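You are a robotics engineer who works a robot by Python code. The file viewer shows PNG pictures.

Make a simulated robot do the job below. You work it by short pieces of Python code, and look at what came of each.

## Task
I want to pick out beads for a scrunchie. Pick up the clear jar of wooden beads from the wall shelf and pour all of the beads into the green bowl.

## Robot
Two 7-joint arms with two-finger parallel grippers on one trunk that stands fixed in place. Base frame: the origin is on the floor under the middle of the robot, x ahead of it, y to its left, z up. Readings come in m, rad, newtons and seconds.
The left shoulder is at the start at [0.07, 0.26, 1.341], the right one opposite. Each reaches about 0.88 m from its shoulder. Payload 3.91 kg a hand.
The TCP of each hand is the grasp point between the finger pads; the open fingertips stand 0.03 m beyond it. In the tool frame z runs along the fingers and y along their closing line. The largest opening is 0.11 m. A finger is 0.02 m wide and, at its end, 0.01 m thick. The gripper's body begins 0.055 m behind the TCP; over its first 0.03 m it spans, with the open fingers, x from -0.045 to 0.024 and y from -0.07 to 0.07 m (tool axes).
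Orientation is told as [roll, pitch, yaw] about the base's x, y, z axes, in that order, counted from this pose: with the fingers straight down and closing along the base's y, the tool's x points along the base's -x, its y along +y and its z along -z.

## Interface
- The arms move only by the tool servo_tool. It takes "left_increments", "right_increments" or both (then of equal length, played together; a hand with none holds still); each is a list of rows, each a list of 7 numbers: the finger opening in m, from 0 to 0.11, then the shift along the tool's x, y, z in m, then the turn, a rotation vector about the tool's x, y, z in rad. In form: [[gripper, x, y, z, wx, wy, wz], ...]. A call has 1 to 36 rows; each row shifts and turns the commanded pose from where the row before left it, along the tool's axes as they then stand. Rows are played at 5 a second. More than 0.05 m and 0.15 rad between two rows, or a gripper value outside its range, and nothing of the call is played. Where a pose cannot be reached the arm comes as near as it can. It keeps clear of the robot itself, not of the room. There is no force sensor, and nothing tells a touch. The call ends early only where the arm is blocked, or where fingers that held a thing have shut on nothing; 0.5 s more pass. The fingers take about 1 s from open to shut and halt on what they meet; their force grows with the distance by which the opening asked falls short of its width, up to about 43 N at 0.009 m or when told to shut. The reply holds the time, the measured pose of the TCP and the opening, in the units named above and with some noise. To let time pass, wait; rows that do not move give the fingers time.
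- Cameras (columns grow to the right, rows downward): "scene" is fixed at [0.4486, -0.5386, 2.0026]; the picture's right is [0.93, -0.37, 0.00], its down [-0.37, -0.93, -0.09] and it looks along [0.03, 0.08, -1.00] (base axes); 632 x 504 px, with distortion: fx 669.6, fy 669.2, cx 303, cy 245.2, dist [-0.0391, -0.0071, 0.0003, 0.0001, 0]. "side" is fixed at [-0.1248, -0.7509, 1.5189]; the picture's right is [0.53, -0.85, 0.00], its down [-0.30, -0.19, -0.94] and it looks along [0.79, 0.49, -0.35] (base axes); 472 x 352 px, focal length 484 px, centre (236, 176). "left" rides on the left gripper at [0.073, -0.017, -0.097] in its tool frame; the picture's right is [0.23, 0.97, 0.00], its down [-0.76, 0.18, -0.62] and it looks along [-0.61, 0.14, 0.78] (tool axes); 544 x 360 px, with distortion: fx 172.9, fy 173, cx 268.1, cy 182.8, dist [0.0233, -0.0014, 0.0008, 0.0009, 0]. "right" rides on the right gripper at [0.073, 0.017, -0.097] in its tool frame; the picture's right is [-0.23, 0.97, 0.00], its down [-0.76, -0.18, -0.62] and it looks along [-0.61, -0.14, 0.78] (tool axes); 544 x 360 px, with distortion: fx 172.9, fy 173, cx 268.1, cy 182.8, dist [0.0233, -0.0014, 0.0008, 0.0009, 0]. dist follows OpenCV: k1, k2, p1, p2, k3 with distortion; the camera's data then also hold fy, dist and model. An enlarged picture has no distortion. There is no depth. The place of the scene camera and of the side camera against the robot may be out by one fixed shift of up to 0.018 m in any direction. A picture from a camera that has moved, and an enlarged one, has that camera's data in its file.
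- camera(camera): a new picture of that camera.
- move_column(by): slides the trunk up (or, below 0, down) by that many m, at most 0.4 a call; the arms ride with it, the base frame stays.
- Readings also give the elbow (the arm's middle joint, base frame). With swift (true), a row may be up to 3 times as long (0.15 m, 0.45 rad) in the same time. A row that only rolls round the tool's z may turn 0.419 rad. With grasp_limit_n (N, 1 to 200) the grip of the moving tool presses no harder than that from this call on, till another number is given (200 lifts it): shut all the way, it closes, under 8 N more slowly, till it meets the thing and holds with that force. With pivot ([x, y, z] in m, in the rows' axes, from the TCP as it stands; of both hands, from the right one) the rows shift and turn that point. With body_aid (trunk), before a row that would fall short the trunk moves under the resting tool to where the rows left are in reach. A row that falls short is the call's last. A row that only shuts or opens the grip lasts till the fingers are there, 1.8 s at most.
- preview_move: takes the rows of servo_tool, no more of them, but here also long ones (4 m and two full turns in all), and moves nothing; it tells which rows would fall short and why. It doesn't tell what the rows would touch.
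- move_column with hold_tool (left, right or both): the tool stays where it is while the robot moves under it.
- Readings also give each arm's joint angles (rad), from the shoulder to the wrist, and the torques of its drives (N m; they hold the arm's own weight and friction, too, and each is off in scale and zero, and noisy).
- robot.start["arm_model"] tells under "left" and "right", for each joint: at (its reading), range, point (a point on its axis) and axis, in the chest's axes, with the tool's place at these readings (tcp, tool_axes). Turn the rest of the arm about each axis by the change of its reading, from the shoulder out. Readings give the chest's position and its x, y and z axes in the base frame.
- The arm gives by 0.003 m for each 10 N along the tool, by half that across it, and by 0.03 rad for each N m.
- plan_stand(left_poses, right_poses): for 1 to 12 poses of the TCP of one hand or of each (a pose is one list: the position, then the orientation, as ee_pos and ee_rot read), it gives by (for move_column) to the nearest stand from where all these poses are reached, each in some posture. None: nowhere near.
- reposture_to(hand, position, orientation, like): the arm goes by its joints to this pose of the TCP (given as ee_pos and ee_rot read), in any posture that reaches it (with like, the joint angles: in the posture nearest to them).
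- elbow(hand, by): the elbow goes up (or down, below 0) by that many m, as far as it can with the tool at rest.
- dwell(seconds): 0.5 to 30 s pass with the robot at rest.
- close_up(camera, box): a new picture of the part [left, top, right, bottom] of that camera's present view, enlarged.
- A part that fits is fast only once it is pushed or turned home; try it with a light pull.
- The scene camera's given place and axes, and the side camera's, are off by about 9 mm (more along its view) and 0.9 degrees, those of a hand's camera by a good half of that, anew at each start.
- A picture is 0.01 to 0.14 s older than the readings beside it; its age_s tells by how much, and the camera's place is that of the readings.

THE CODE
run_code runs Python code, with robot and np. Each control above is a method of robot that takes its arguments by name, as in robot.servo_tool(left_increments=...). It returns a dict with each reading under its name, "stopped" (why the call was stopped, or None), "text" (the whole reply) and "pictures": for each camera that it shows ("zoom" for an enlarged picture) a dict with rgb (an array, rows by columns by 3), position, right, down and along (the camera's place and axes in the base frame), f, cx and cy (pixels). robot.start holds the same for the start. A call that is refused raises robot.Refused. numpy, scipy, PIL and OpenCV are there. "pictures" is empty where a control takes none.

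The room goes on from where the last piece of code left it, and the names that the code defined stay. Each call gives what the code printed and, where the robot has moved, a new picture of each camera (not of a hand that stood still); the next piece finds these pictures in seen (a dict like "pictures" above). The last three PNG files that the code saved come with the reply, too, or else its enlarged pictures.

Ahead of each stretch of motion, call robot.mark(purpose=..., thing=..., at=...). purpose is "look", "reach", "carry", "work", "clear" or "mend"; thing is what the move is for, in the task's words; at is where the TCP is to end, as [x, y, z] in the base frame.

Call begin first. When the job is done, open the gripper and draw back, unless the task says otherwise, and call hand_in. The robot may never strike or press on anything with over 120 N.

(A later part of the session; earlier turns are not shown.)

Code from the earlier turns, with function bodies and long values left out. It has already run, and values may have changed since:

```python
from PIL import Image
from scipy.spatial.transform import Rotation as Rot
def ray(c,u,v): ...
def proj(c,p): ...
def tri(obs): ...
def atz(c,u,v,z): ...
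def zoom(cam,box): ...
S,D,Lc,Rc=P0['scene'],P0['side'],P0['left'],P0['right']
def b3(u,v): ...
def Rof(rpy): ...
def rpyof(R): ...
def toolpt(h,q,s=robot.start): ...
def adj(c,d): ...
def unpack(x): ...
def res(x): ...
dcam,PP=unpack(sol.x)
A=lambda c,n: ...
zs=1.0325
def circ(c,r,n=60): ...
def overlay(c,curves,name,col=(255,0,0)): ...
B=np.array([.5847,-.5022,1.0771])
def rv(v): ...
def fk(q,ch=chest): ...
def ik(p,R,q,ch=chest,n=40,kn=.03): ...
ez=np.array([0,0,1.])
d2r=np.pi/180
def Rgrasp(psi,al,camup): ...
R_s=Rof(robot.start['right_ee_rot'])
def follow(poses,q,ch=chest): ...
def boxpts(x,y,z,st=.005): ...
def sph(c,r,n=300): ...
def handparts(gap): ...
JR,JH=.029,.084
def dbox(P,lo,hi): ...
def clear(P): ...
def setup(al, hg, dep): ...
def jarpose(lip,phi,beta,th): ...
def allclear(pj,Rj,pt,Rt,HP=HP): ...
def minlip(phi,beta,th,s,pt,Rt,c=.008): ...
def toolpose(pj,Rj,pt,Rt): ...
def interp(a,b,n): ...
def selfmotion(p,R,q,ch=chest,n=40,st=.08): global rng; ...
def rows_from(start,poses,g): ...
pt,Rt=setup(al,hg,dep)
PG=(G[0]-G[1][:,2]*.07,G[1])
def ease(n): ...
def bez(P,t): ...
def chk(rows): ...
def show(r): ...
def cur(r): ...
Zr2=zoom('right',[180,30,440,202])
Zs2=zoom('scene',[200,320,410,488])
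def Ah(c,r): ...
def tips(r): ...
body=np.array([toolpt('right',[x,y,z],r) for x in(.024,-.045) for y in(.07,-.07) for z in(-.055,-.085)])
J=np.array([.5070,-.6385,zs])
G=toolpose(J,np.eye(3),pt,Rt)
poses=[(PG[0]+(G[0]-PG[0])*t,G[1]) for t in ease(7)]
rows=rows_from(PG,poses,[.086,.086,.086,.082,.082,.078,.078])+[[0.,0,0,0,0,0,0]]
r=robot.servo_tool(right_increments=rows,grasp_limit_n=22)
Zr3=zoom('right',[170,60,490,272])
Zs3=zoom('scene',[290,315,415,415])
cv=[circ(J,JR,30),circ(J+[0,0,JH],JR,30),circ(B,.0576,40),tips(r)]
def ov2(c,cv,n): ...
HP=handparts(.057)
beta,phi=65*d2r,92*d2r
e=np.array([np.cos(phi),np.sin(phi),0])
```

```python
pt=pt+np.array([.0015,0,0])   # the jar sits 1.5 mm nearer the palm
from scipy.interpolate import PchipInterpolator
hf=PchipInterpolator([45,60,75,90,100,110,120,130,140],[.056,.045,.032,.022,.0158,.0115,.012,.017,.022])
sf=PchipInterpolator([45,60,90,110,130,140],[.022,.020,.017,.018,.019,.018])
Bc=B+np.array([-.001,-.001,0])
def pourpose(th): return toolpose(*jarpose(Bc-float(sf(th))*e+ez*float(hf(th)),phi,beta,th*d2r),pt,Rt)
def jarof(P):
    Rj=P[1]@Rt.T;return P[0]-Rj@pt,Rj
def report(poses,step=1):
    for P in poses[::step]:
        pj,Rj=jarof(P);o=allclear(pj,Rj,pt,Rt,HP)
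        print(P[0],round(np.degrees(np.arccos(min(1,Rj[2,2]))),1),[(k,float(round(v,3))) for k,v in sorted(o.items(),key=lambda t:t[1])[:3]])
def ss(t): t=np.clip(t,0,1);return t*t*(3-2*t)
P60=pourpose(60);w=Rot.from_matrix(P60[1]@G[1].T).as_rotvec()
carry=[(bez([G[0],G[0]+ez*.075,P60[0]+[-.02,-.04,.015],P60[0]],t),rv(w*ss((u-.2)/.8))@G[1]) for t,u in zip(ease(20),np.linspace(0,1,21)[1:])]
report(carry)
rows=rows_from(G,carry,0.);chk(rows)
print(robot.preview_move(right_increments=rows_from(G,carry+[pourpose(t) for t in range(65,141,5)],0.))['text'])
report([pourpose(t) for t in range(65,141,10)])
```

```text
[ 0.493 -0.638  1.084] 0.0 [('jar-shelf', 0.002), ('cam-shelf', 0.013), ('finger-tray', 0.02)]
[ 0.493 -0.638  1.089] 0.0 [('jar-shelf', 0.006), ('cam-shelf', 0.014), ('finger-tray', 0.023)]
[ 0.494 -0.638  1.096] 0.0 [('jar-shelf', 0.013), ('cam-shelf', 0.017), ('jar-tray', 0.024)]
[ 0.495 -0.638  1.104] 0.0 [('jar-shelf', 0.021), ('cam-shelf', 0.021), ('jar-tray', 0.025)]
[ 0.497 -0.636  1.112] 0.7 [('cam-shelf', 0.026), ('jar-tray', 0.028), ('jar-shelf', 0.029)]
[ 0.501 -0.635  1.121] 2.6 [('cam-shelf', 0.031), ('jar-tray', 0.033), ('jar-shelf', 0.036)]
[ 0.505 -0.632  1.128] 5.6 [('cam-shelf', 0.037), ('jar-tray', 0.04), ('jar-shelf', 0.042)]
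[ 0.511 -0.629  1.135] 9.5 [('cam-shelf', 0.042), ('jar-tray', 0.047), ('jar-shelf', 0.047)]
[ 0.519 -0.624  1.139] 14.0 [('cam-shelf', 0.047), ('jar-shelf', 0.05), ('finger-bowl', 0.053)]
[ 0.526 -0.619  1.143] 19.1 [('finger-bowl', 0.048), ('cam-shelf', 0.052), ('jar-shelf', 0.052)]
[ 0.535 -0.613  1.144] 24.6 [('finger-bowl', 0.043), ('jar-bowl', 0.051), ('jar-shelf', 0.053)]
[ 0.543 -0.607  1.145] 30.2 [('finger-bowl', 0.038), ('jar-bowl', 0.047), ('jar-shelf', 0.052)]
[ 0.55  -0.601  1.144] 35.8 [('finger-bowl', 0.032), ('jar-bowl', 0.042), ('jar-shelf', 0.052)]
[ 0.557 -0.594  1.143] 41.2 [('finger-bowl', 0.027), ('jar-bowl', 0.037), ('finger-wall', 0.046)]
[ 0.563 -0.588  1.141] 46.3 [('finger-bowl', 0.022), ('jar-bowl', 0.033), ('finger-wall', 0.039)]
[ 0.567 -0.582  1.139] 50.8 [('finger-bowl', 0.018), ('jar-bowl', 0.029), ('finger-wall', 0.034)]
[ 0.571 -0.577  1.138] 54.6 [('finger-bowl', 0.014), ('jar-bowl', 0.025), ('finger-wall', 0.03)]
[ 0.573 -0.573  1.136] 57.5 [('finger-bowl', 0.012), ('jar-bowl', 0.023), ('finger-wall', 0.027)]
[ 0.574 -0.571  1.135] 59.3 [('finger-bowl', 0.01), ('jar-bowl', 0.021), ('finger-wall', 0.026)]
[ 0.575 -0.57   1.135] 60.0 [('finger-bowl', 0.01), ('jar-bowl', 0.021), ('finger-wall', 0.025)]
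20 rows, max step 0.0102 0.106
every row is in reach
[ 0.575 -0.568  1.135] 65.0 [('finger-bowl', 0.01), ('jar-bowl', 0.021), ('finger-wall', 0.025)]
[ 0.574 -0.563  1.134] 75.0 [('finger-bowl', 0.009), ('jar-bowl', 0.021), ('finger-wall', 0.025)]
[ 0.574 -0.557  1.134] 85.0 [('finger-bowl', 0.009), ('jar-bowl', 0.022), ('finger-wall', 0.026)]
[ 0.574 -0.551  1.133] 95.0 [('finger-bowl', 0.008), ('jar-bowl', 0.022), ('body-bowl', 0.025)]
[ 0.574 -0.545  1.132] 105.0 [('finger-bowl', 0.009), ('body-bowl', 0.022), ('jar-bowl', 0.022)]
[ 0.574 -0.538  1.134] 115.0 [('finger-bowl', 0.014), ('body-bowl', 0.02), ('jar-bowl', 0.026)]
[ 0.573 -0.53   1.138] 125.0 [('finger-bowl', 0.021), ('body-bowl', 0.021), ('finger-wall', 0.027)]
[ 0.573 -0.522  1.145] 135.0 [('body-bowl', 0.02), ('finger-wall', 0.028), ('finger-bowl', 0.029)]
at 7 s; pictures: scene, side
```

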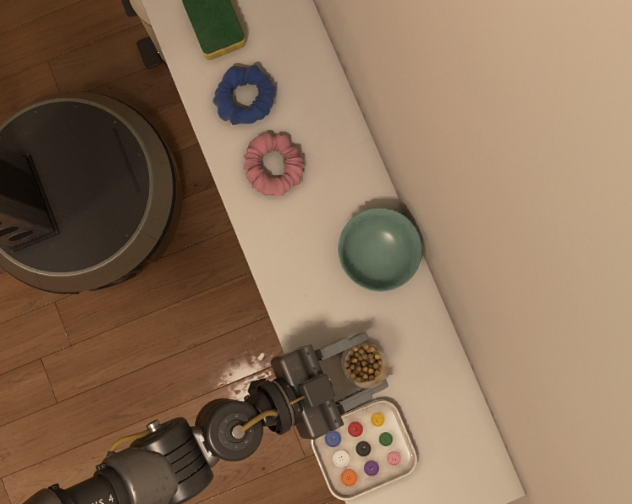

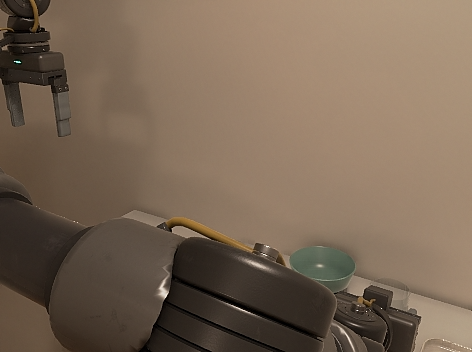

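```python
robot.mark(purpose='carry',thing='clear jar of wooden beads',at=[float(x) for x in P60[0]])
r=robot.servo_tool(right_increments=rows);show(r);print(P60[0],rpyof(P60[1]));r3=r
def jarcurves(r):
    pj,Rj=jarof(cur(r));return [circ([0,0,0],JR,30)@Rj.T+pj,circ([0,0,JH],JR,30)@Rj.T+pj,circ(B,.0576,40),tips(r)]
Zr4=zoom('right',[170,60,490,272]);Zs4=zoom('scene',[300,195,480,339]);Zd4=zoom('side',[260,190,420,310])
ov2(Ah(Zr4,r),jarcurves(r),'o1.png');overlay(A(Zs4,'scene'),jarcurves(r),'o2.png');overlay(A(Zd4,'side'),jarcurves(r),'o3.png')
```

```text
{'stopped': None, 'clock': 11.7, 'right_ee_pos': [0.5747, -0.5701, 1.1357], 'right_ee_rot': [-0.987, -0.345, 1.251], 'right_finger_gap': 0.0572, 'right_joint angles': [1.297, 1.485, -1.522, 1.857, -0.356, -0.438, 0.583], 'right_joint torques': [12.27, 4.98, 9.66, -0.14, 1.71, -0.14, -0.08], 'right_elbow': [0.1295, -0.6339, 1.3282], 'chest position': [0.0007, -0.0007, 1.3407]}
[ 0.575 -0.57   1.135] [-0.985 -0.342  1.254]
at 12 s; pictures: scene, right, side, o1.png, o2.png, o3.png
```

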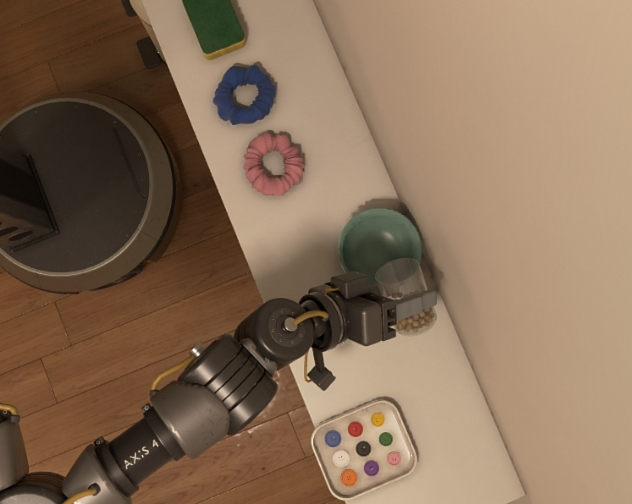

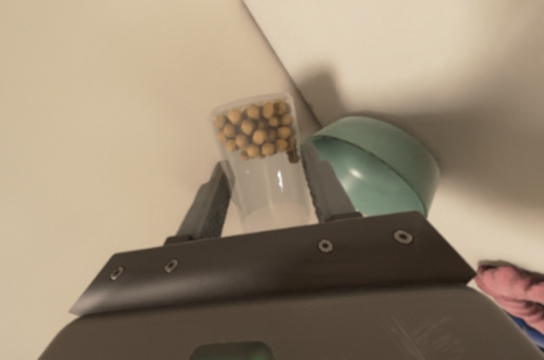

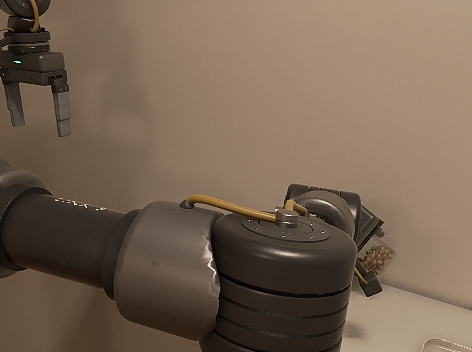

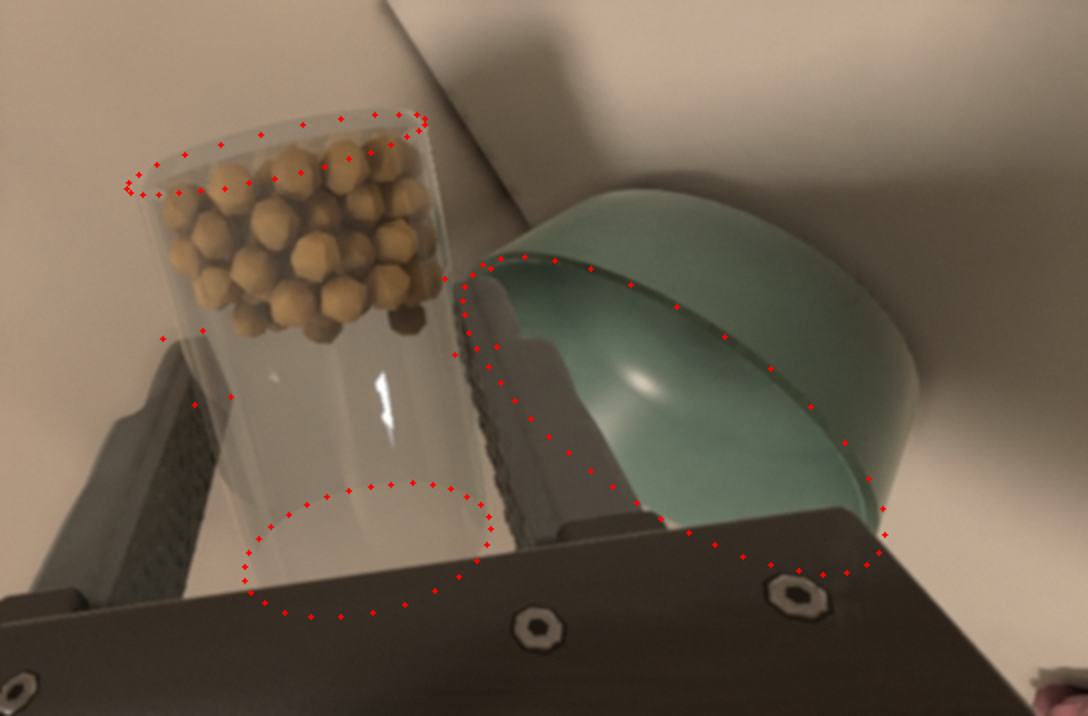

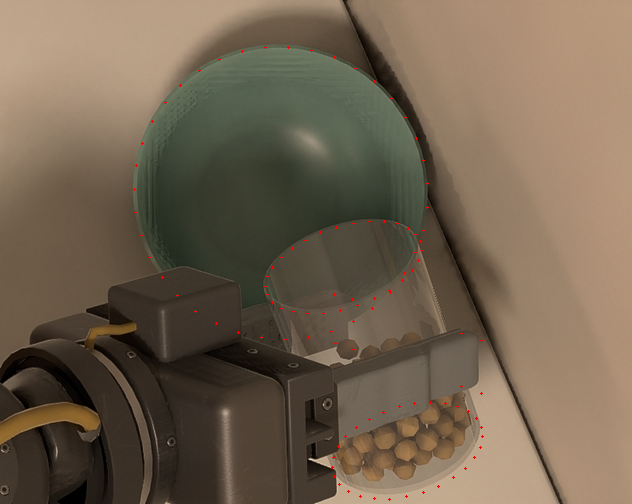

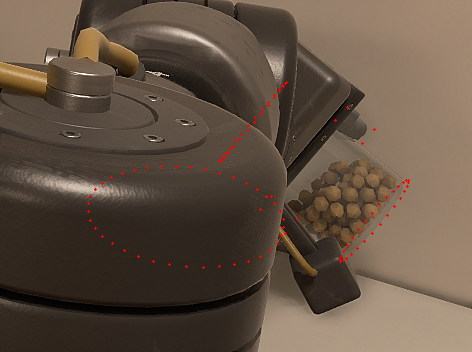

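```python
hf=PchipInterpolator([45,60,75,90,100,110,120,130,140],[.056,.045,.032,.022,.0158,.0098,.005,.008,.013])
ths=[62,66,70,74,77.5,80.5,83]+list(np.linspace(85,105,17))
poses=[pourpose(t) for t in ths]
rows=rows_from(P60,poses,0.);chk(rows)
pv=robot.preview_move(right_increments=rows_from(P60,poses+[pourpose(t) for t in range(110,141,5)],0.));print(pv['text'])
if 'every row' in pv['text']:
    robot.mark(purpose='work',thing='pour the wooden beads into the green bowl',at=[float(x) for x in poses[-1][0]])
    r=robot.servo_tool(right_increments=rows);show(r);Pc=poses[-1];print(Pc[0],rpyof(Pc[1]));r4=r
    Zr5=zoom('right',[170,60,490,272]);Zs5=zoom('scene',[300,195,480,339])
```

```text
24 rows, max step 0.0021 0.07
every row is in reach
{'stopped': None, 'clock': 17.6, 'right_ee_pos': [0.572, -0.5458, 1.1315], 'right_ee_rot': [-1.258, 0.4, 1.243], 'right_finger_gap': 0.0572, 'right_joint angles': [1.241, 1.361, -1.772, 2.007, 0.36, -1.061, -0.473], 'right_joint torques': [12.21, 5.21, 8.16, 0.67, 1.64, -0.01, -0.11], 'right_elbow': [0.17, -0.6255, 1.2951], 'chest position': [0.0008, -0.0006, 1.3399]}
[ 0.574 -0.545  1.132] [-1.253  0.398  1.246]
at 18 s; pictures: scene, right, side, 033_zoom.png, 034_zoom.png
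```

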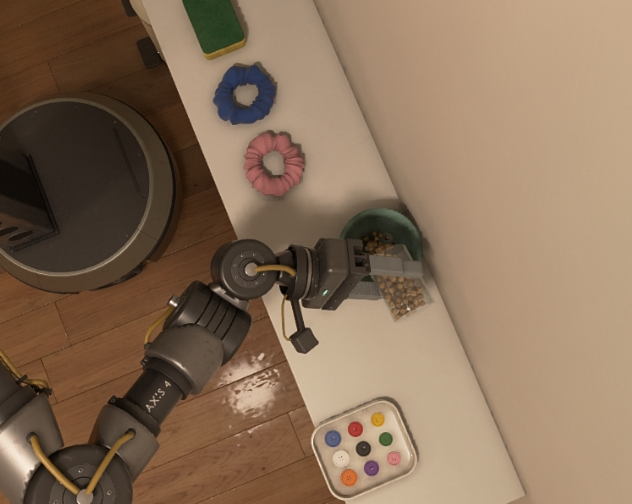

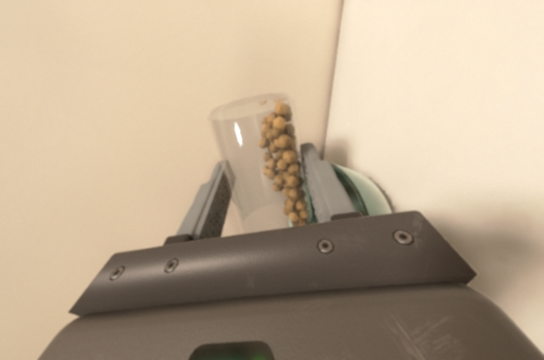

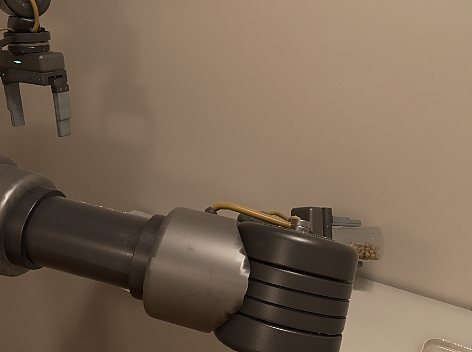

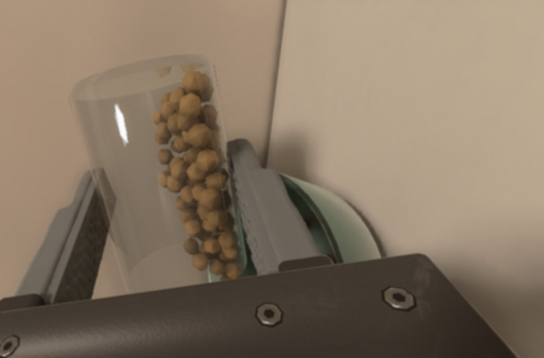

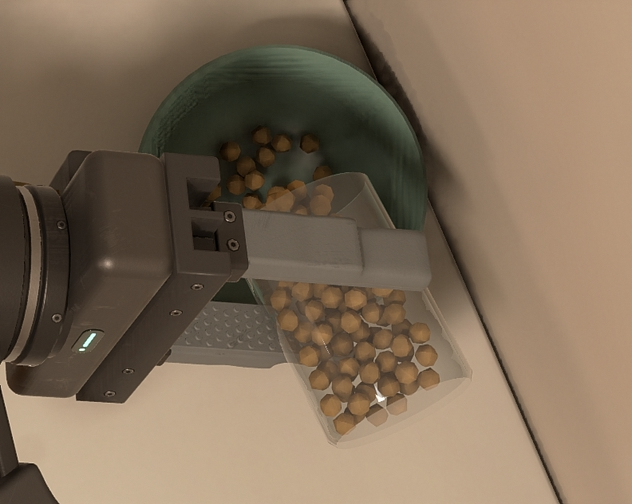

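```python
ths=list(np.linspace(106,121,16))+[122.5,124,126,128,130,131.5,132]
poses=[pourpose(t) for t in ths]
rows=rows_from(Pc,poses,0.);chk(rows);report(poses,4)
pv=robot.preview_move(right_increments=rows);print(pv['text'])
if 'every row' in pv['text']:
    robot.mark(purpose='work',thing='pour the wooden beads into the green bowl',at=[float(x) for x in poses[-1][0]])
    r=robot.servo_tool(right_increments=rows);show(r);Pc=poses[-1];print(Pc[0],rpyof(Pc[1]));r5=r
    Zr5=zoom('right',[170,60,490,272]);Zs5=zoom('scene',[300,195,480,339]);Zd5=zoom('side',[260,190,420,310])
```

```text
23 rows, max step 0.0019 0.035
[ 0.574 -0.544  1.131] 106.0 [('finger-bowl', 0.008), ('body-bowl', 0.021), ('jar-bowl', 0.022)]
[ 0.574 -0.541  1.131] 110.0 [('finger-bowl', 0.009), ('body-bowl', 0.02), ('jar-bowl', 0.022)]
[ 0.574 -0.539  1.129] 114.0 [('finger-bowl', 0.009), ('body-bowl', 0.018), ('jar-bowl', 0.022)]
[ 0.573 -0.536  1.128] 118.0 [('finger-bowl', 0.009), ('body-bowl', 0.017), ('jar-bowl', 0.022)]
[ 0.573 -0.532  1.129] 122.5 [('finger-bowl', 0.011), ('body-bowl', 0.014), ('jar-bowl', 0.024)]
[ 0.573 -0.526  1.133] 130.0 [('body-bowl', 0.012), ('finger-bowl', 0.017), ('finger-wall', 0.027)]
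every row is in reach
{'stopped': None, 'clock': 26.6, 'right_ee_pos': [0.5724, -0.5245, 1.1339], 'right_ee_rot': [-1.491, 0.831, 1.105], 'right_finger_gap': 0.0571, 'right_joint angles': [0.997, 1.121, -1.78, 1.932, 1.445, -1.028, -1.744], 'right_joint torques': [14.65, 8.93, 6.64, 1.95, 0.95, 0.74, -0.05], 'right_elbow': [0.229, -0.5882, 1.2295], 'chest position': [0.0007, -0.0005, 1.3401]}
[ 0.573 -0.525  1.134] [-1.492  0.829  1.104]
at 27 s; pictures: scene, right, side, 038_zoom.png, 039_zoom.png, 040_zoom.png
```

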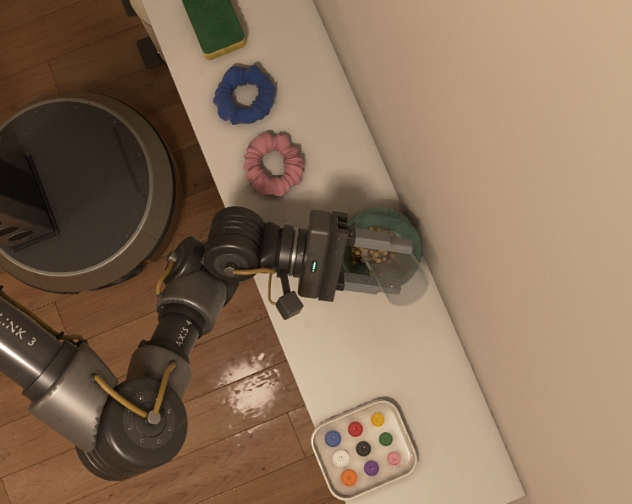

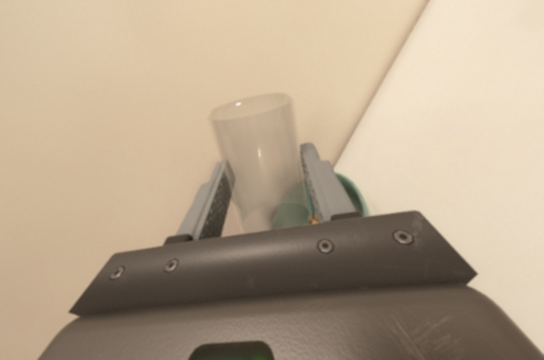

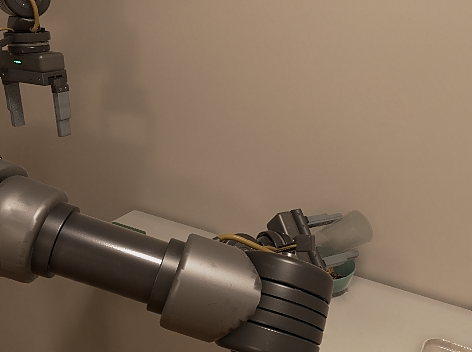

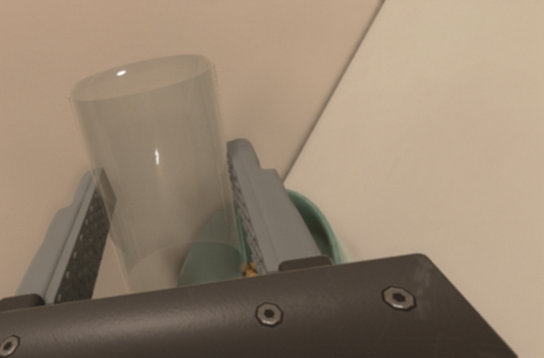

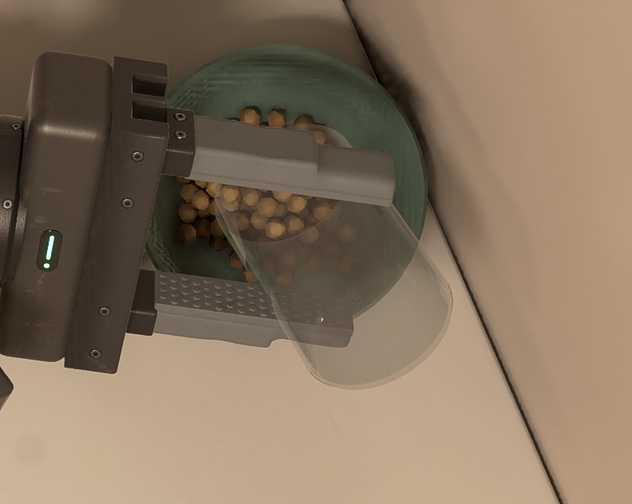

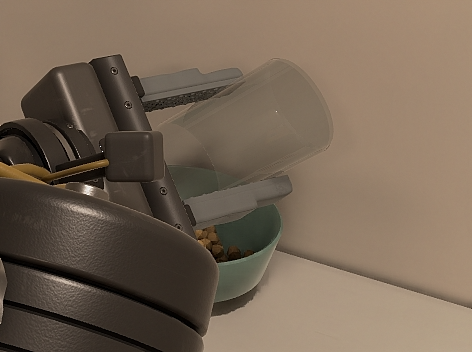

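```python
Gp=(G[0]+np.array([.001,0,0.0]),G[1])
N=32;back=[]
a_ax=np.cross(ez,e)
for u in np.linspace(0,1,N+1)[1:]:
    th=132*d2r*(1-ss(u/.82));yaw=(phi-beta)*(1-ss((u-.35)/.47))
    R=rv(a_ax*th)@rv(ez*yaw)@Rt
    p=bez([Pc[0],Pc[0]+[-.003,-.012,.045],[.55,-.59,1.155],Gp[0]+ez*.075,Gp[0]+ez*.04,Gp[0]],ss(u))
    back.append((p,R))
report(back);rows=rows_from(Pc,back,0.);chk(rows)
print(robot.preview_move(right_increments=rows)['text'])
Q,E=follow(back,np.array(r['right_joint angles']));print(Q[::3],E.max(),np.abs(np.diff(Q,axis=0)).max(0))
```

```text
[ 0.573 -0.525  1.135] 131.4 [('body-bowl', 0.012), ('finger-bowl', 0.019), ('finger-wall', 0.028)]
[ 0.573 -0.525  1.136] 129.8 [('body-bowl', 0.015), ('finger-bowl', 0.021), ('finger-wall', 0.028)]
[ 0.573 -0.526  1.139] 127.2 [('body-bowl', 0.02), ('finger-bowl', 0.023), ('finger-wall', 0.028)]
[ 0.572 -0.528  1.142] 123.7 [('body-bowl', 0.024), ('finger-bowl', 0.025), ('finger-wall', 0.028)]
[ 0.571 -0.53   1.146] 119.4 [('body-bowl', 0.027), ('finger-bowl', 0.027), ('finger-wall', 0.029)]
[ 0.57  -0.533  1.149] 114.5 [('finger-bowl', 0.029), ('finger-wall', 0.03), ('body-bowl', 0.031)]
[ 0.568 -0.537  1.153] 108.8 [('finger-bowl', 0.031), ('finger-wall', 0.032), ('jar-wall', 0.034)]
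[ 0.566 -0.542  1.155] 102.7 [('finger-bowl', 0.032), ('finger-wall', 0.034), ('jar-wall', 0.037)]
[ 0.563 -0.548  1.157] 96.1 [('finger-bowl', 0.033), ('finger-wall', 0.037), ('jar-wall', 0.04)]
[ 0.56  -0.555  1.159] 89.1 [('finger-bowl', 0.033), ('finger-wall', 0.041), ('jar-wall', 0.043)]
[ 0.555 -0.563  1.159] 81.9 [('finger-bowl', 0.034), ('finger-wall', 0.045), ('jar-bowl', 0.048)]
[ 0.55  -0.571  1.159] 74.4 [('finger-bowl', 0.035), ('jar-bowl', 0.049), ('finger-wall', 0.05)]
[ 0.544 -0.579  1.158] 66.9 [('finger-bowl', 0.037), ('jar-bowl', 0.05), ('finger-wall', 0.056)]
[ 0.538 -0.588  1.157] 59.4 [('finger-bowl', 0.04), ('jar-bowl', 0.052), ('finger-wall', 0.062)]
[ 0.532 -0.596  1.155] 51.9 [('finger-bowl', 0.043), ('jar-bowl', 0.054), ('jar-shelf', 0.065)]
[ 0.526 -0.604  1.152] 44.6 [('finger-bowl', 0.047), ('jar-bowl', 0.057), ('jar-shelf', 0.06)]
[ 0.52  -0.611  1.148] 37.6 [('finger-bowl', 0.05), ('jar-shelf', 0.056), ('cam-tray', 0.059)]
[ 0.514 -0.617  1.144] 30.9 [('cam-tray', 0.05), ('jar-shelf', 0.052), ('finger-bowl', 0.054)]
[ 0.509 -0.623  1.14 ] 24.6 [('cam-tray', 0.044), ('jar-shelf', 0.048), ('cam-shelf', 0.05)]
[ 0.505 -0.627  1.135] 18.8 [('cam-tray', 0.042), ('cam-shelf', 0.043), ('jar-shelf', 0.045)]
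[ 0.502 -0.631  1.129] 13.7 [('cam-shelf', 0.038), ('jar-shelf', 0.041), ('cam-tray', 0.042)]
[ 0.499 -0.634  1.124] 9.2 [('cam-shelf', 0.034), ('jar-tray', 0.035), ('jar-shelf', 0.037)]
[ 0.497 -0.636  1.118] 5.5 [('cam-shelf', 0.03), ('jar-tray', 0.03), ('jar-shelf', 0.032)]
[ 0.496 -0.637  1.112] 2.7 [('jar-tray', 0.026), ('cam-shelf', 0.026), ('jar-shelf', 0.028)]
[ 0.495 -0.638  1.106] 0.9 [('cam-shelf', 0.023), ('jar-shelf', 0.023), ('jar-tray', 0.024)]
[ 0.494 -0.638  1.101] 0.0 [('jar-shelf', 0.018), ('cam-shelf', 0.02), ('jar-tray', 0.024)]
[ 0.494 -0.638  1.096] 0.0 [('jar-shelf', 0.013), ('cam-shelf', 0.017), ('jar-tray', 0.024)]
[ 0.494 -0.638  1.091] 0.0 [('jar-shelf', 0.008), ('cam-shelf', 0.015), ('jar-tray', 0.024)]
[ 0.494 -0.638  1.088] 0.0 [('jar-shelf', 0.005), ('cam-shelf', 0.013), ('finger-tray', 0.022)]
[ 0.494 -0.638  1.085] 0.0 [('jar-shelf', 0.002), ('cam-shelf', 0.012), ('finger-tray', 0.02)]
[ 0.494 -0.638  1.083] 0.0 [('jar-shelf', 0.001), ('cam-shelf', 0.011), ('finger-tray', 0.019)]
[ 0.494 -0.638  1.083] 0.0 [('jar-shelf', 0.0), ('cam-shelf', 0.011), ('finger-tray', 0.019)]
32 rows, max step 0.0106 0.134
every row is in reach
[[ 0.949  1.127 -1.708  1.937  1.409 -1.024 -1.732]
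 [ 0.896  1.196 -1.556  1.993  1.166 -1.083 -1.491]
 [ 0.936  1.361 -1.384  2.059  0.378 -1.119 -0.655]
 [ 1.006  1.469 -1.225  2.046 -0.309 -0.889  0.139]
 [ 1.003  1.576 -1.197  1.97  -0.371 -0.523  0.499]
 [ 0.939  1.666 -1.268  1.886 -0.156 -0.227  0.789]
 [ 0.884  1.703 -1.378  1.828  0.087 -0.088  1.105]
 [ 0.842  1.701 -1.456  1.802  0.246 -0.076  1.378]
 [ 0.802  1.681 -1.488  1.786  0.322 -0.1    1.529]
 [ 0.76   1.657 -1.494  1.763  0.369 -0.102  1.539]
 [ 0.725  1.644 -1.484  1.75   0.394 -0.101  1.536]] 4.828509475456595e-05 [0.032 0.059 0.076 0.03  0.341 0.126 0.35 ]
at 27 s; pictures: scene, side
```

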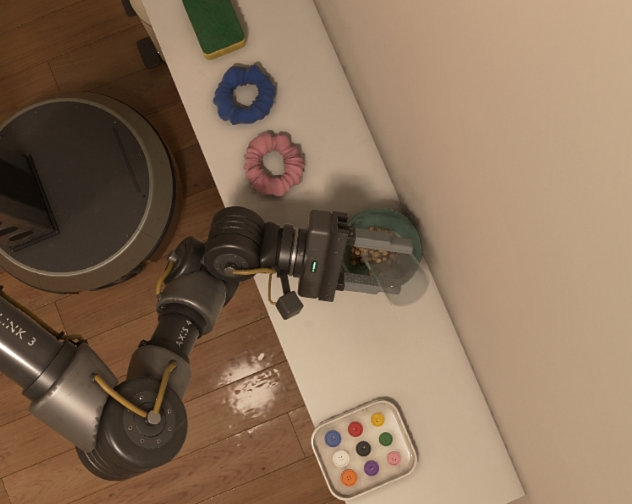

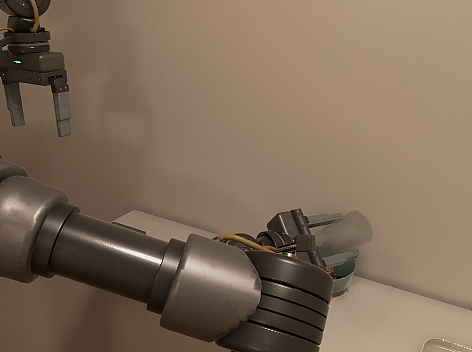

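```python
robot.mark(purpose='carry',thing='empty clear jar, back to its place on the wall shelf',at=[float(x) for x in Gp[0]])
r=robot.servo_tool(right_increments=rows);show(r);Pc=back[-1];print(Pc[0],rpyof(Pc[1]));r6=r
Zr6=zoom('right',[170,60,490,272]);Zs6=zoom('scene',[290,315,415,415]);Zs7=zoom('scene',[322,200,442,296])
```

```text
{'stopped': None, 'clock': 33.4, 'right_ee_pos': [0.4934, -0.6389, 1.083], 'right_ee_rot': [0.001, -1.205, -0.004], 'right_finger_gap': 0.0571, 'right_joint angles': [0.929, 1.644, -1.67, 1.752, 0.38, -0.099, 1.525], 'right_joint torques': [7.34, 12.79, 8.16, 0.0, 1.89, -0.06, -0.03], 'right_elbow': [0.0711, -0.6391, 1.3329], 'chest position': [0.0006, -0.0007, 1.3403]}
[ 0.494 -0.638  1.083] [ 0.    -1.204  0.   ]
at 33 s; pictures: scene, right, side, 045_zoom.png, 046_zoom.png, 047_zoom.png
```

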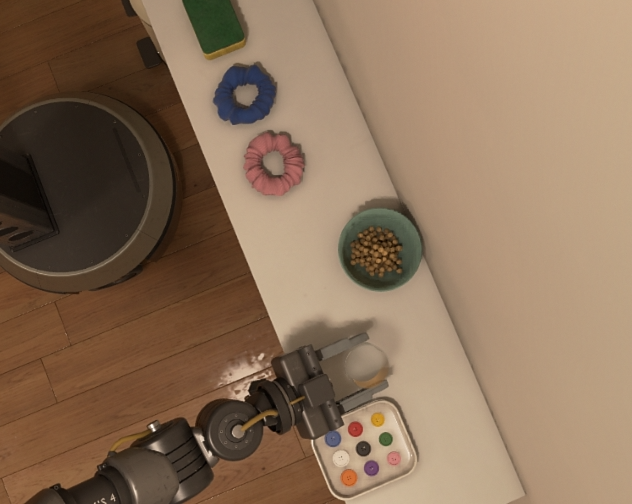

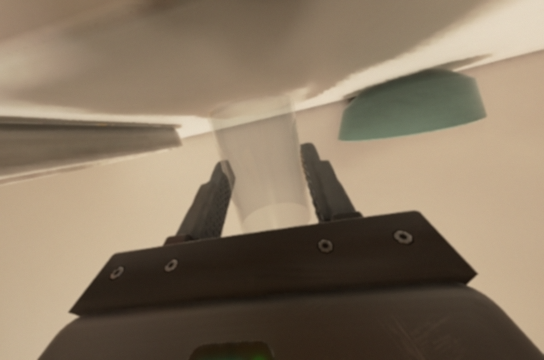

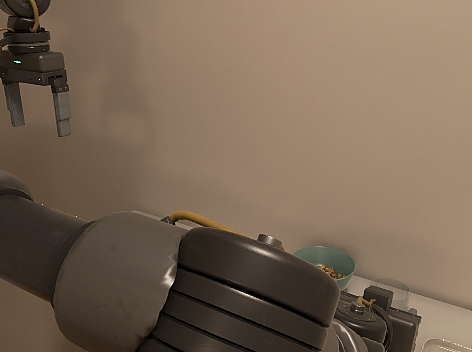

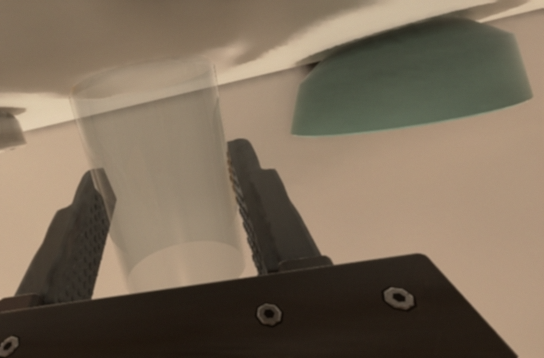

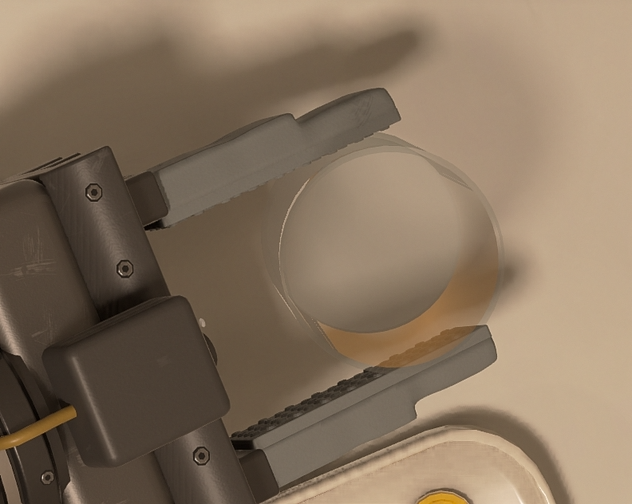

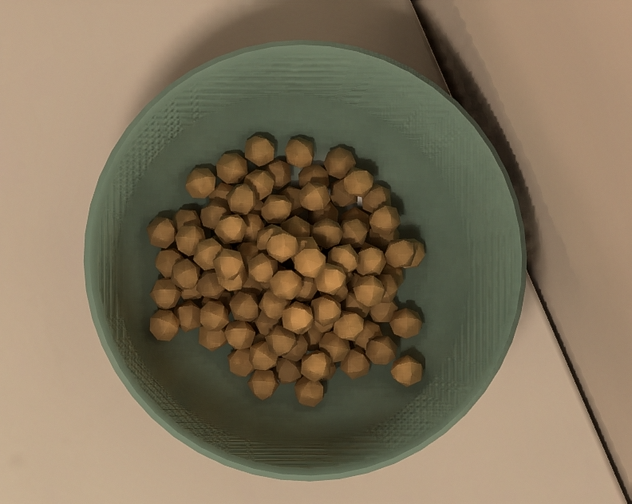

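```python
end=Pc[0]-Pc[1][:,2]*.13
poses=[Pc]+[(Pc[0]+(end-Pc[0])*t,Pc[1]) for t in ease(9)]
rows=rows_from(Pc,poses,.082);rows[0]=[.082,0,0,0,0,0,0];chk(rows)
pv=robot.preview_move(right_increments=rows);print(pv['text'])
if 'every row' in pv['text']:
    robot.mark(purpose='clear',thing='empty clear jar',at=[float(x) for x in end])
    r=robot.servo_tool(right_increments=rows);show(r)
    a=zoom('scene',[240,180,560,435]);b=zoom('right',[120,0,480,238])
    s2=robot.camera(camera='scene')['pictures']['scene']
    Image.fromarray(a['rgb']).save('f1.png');Image.fromarray(b['rgb']).save('f2.png')
    im=Image.fromarray(np.hstack([S['rgb'],s2['rgb']]));im.resize((int(im.width*1.5),int(im.height*1.5)),Image.BICUBIC).save('f3.png')
```

```text
10 rows, max step 0.0216 0.0
every row is in reach
{'stopped': None, 'clock': 36.0, 'right_ee_pos': [0.3721, -0.639, 1.1299], 'right_ee_rot': [0.001, -1.205, -0.006], 'right_finger_gap': 0.0818, 'right_joint angles': [0.962, 1.965, -1.831, 2.014, 0.483, -0.01, 1.456], 'right_joint torques': [0.61, 12.05, 6.53, 0.07, 1.95, 0.06, -0.04], 'right_elbow': [-0.0317, -0.6216, 1.4005], 'chest position': [0.0005, -0.0007, 1.3405]}
at 36 s; pictures: scene, right, side, f1.png, f2.png, f3.png
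```

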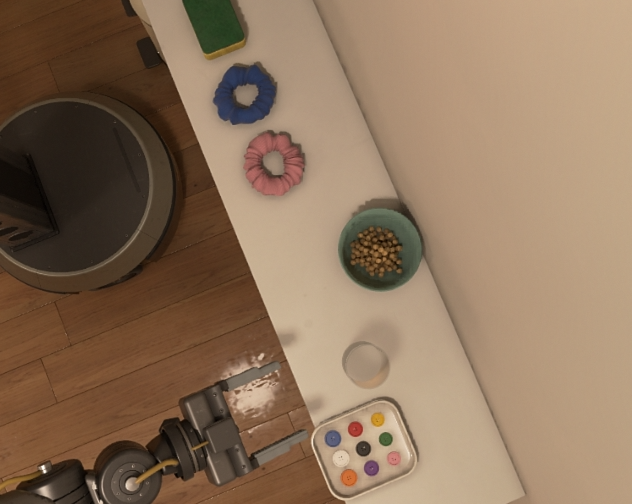

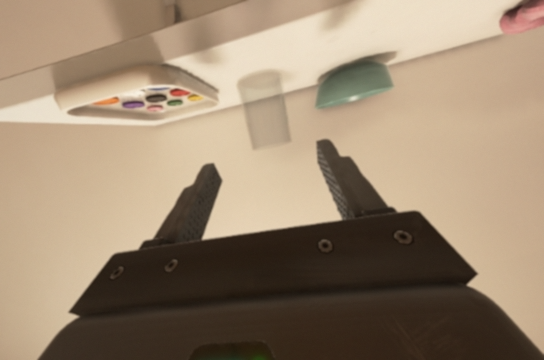

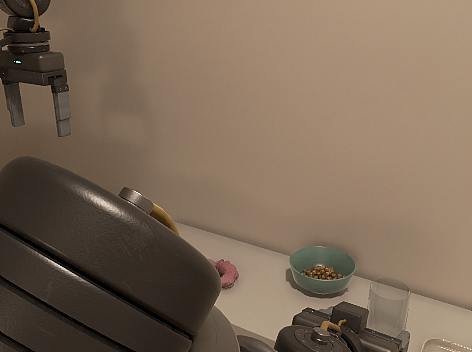

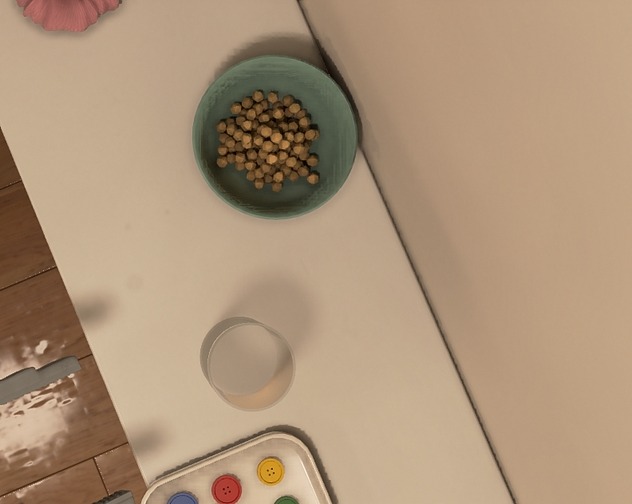

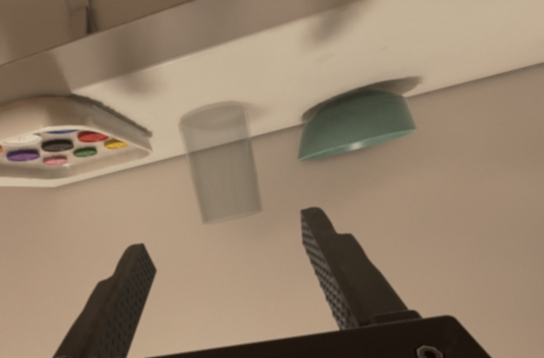

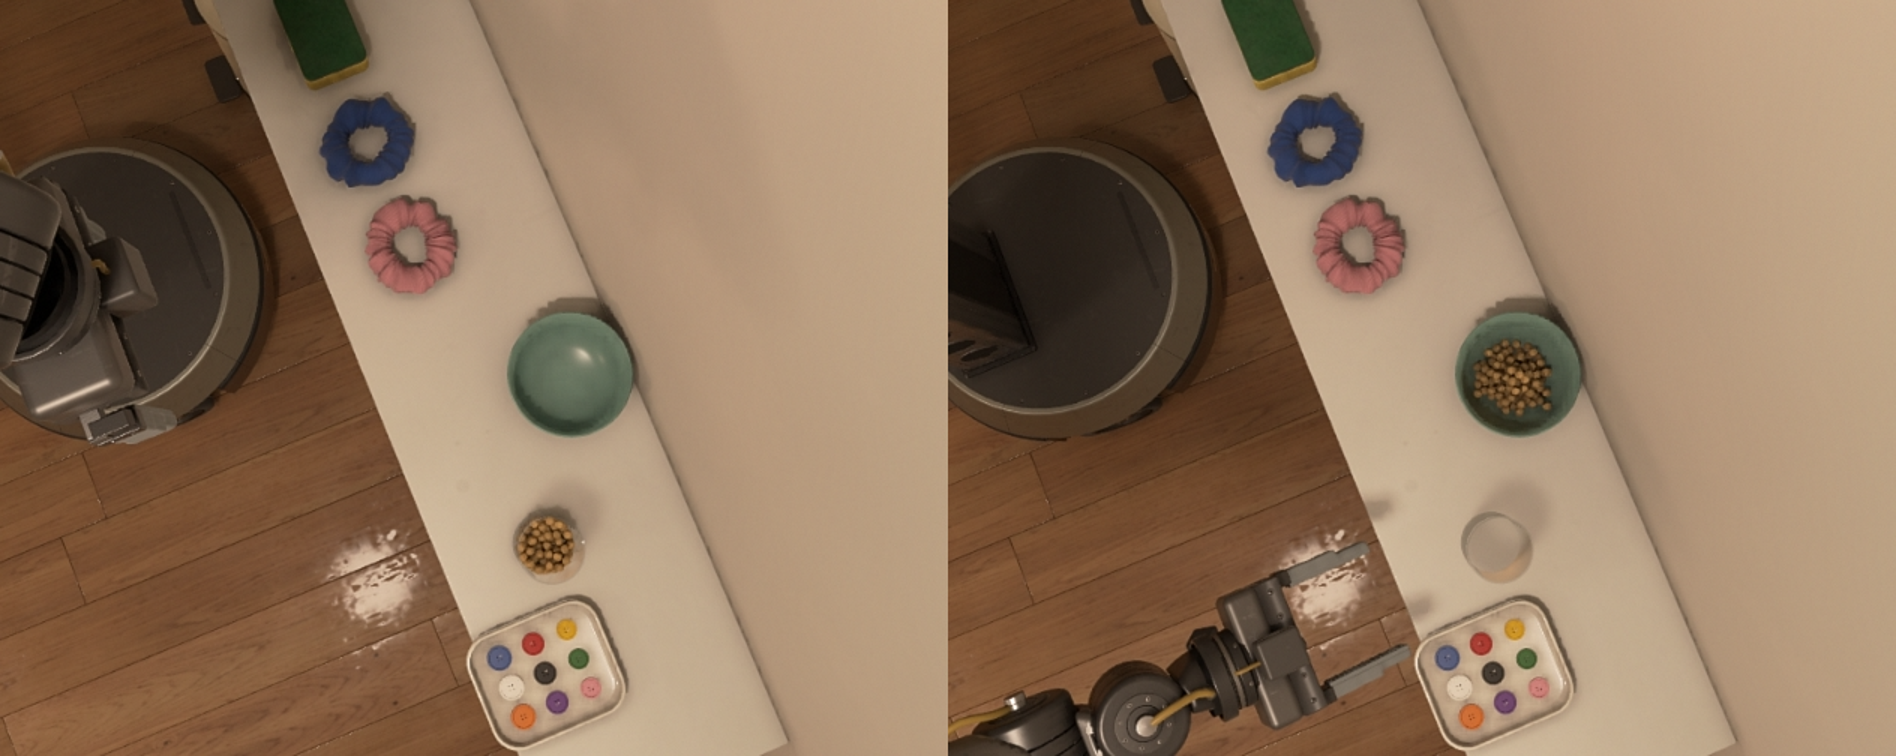

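Request:
hand_in()

```text
Handed in.
```

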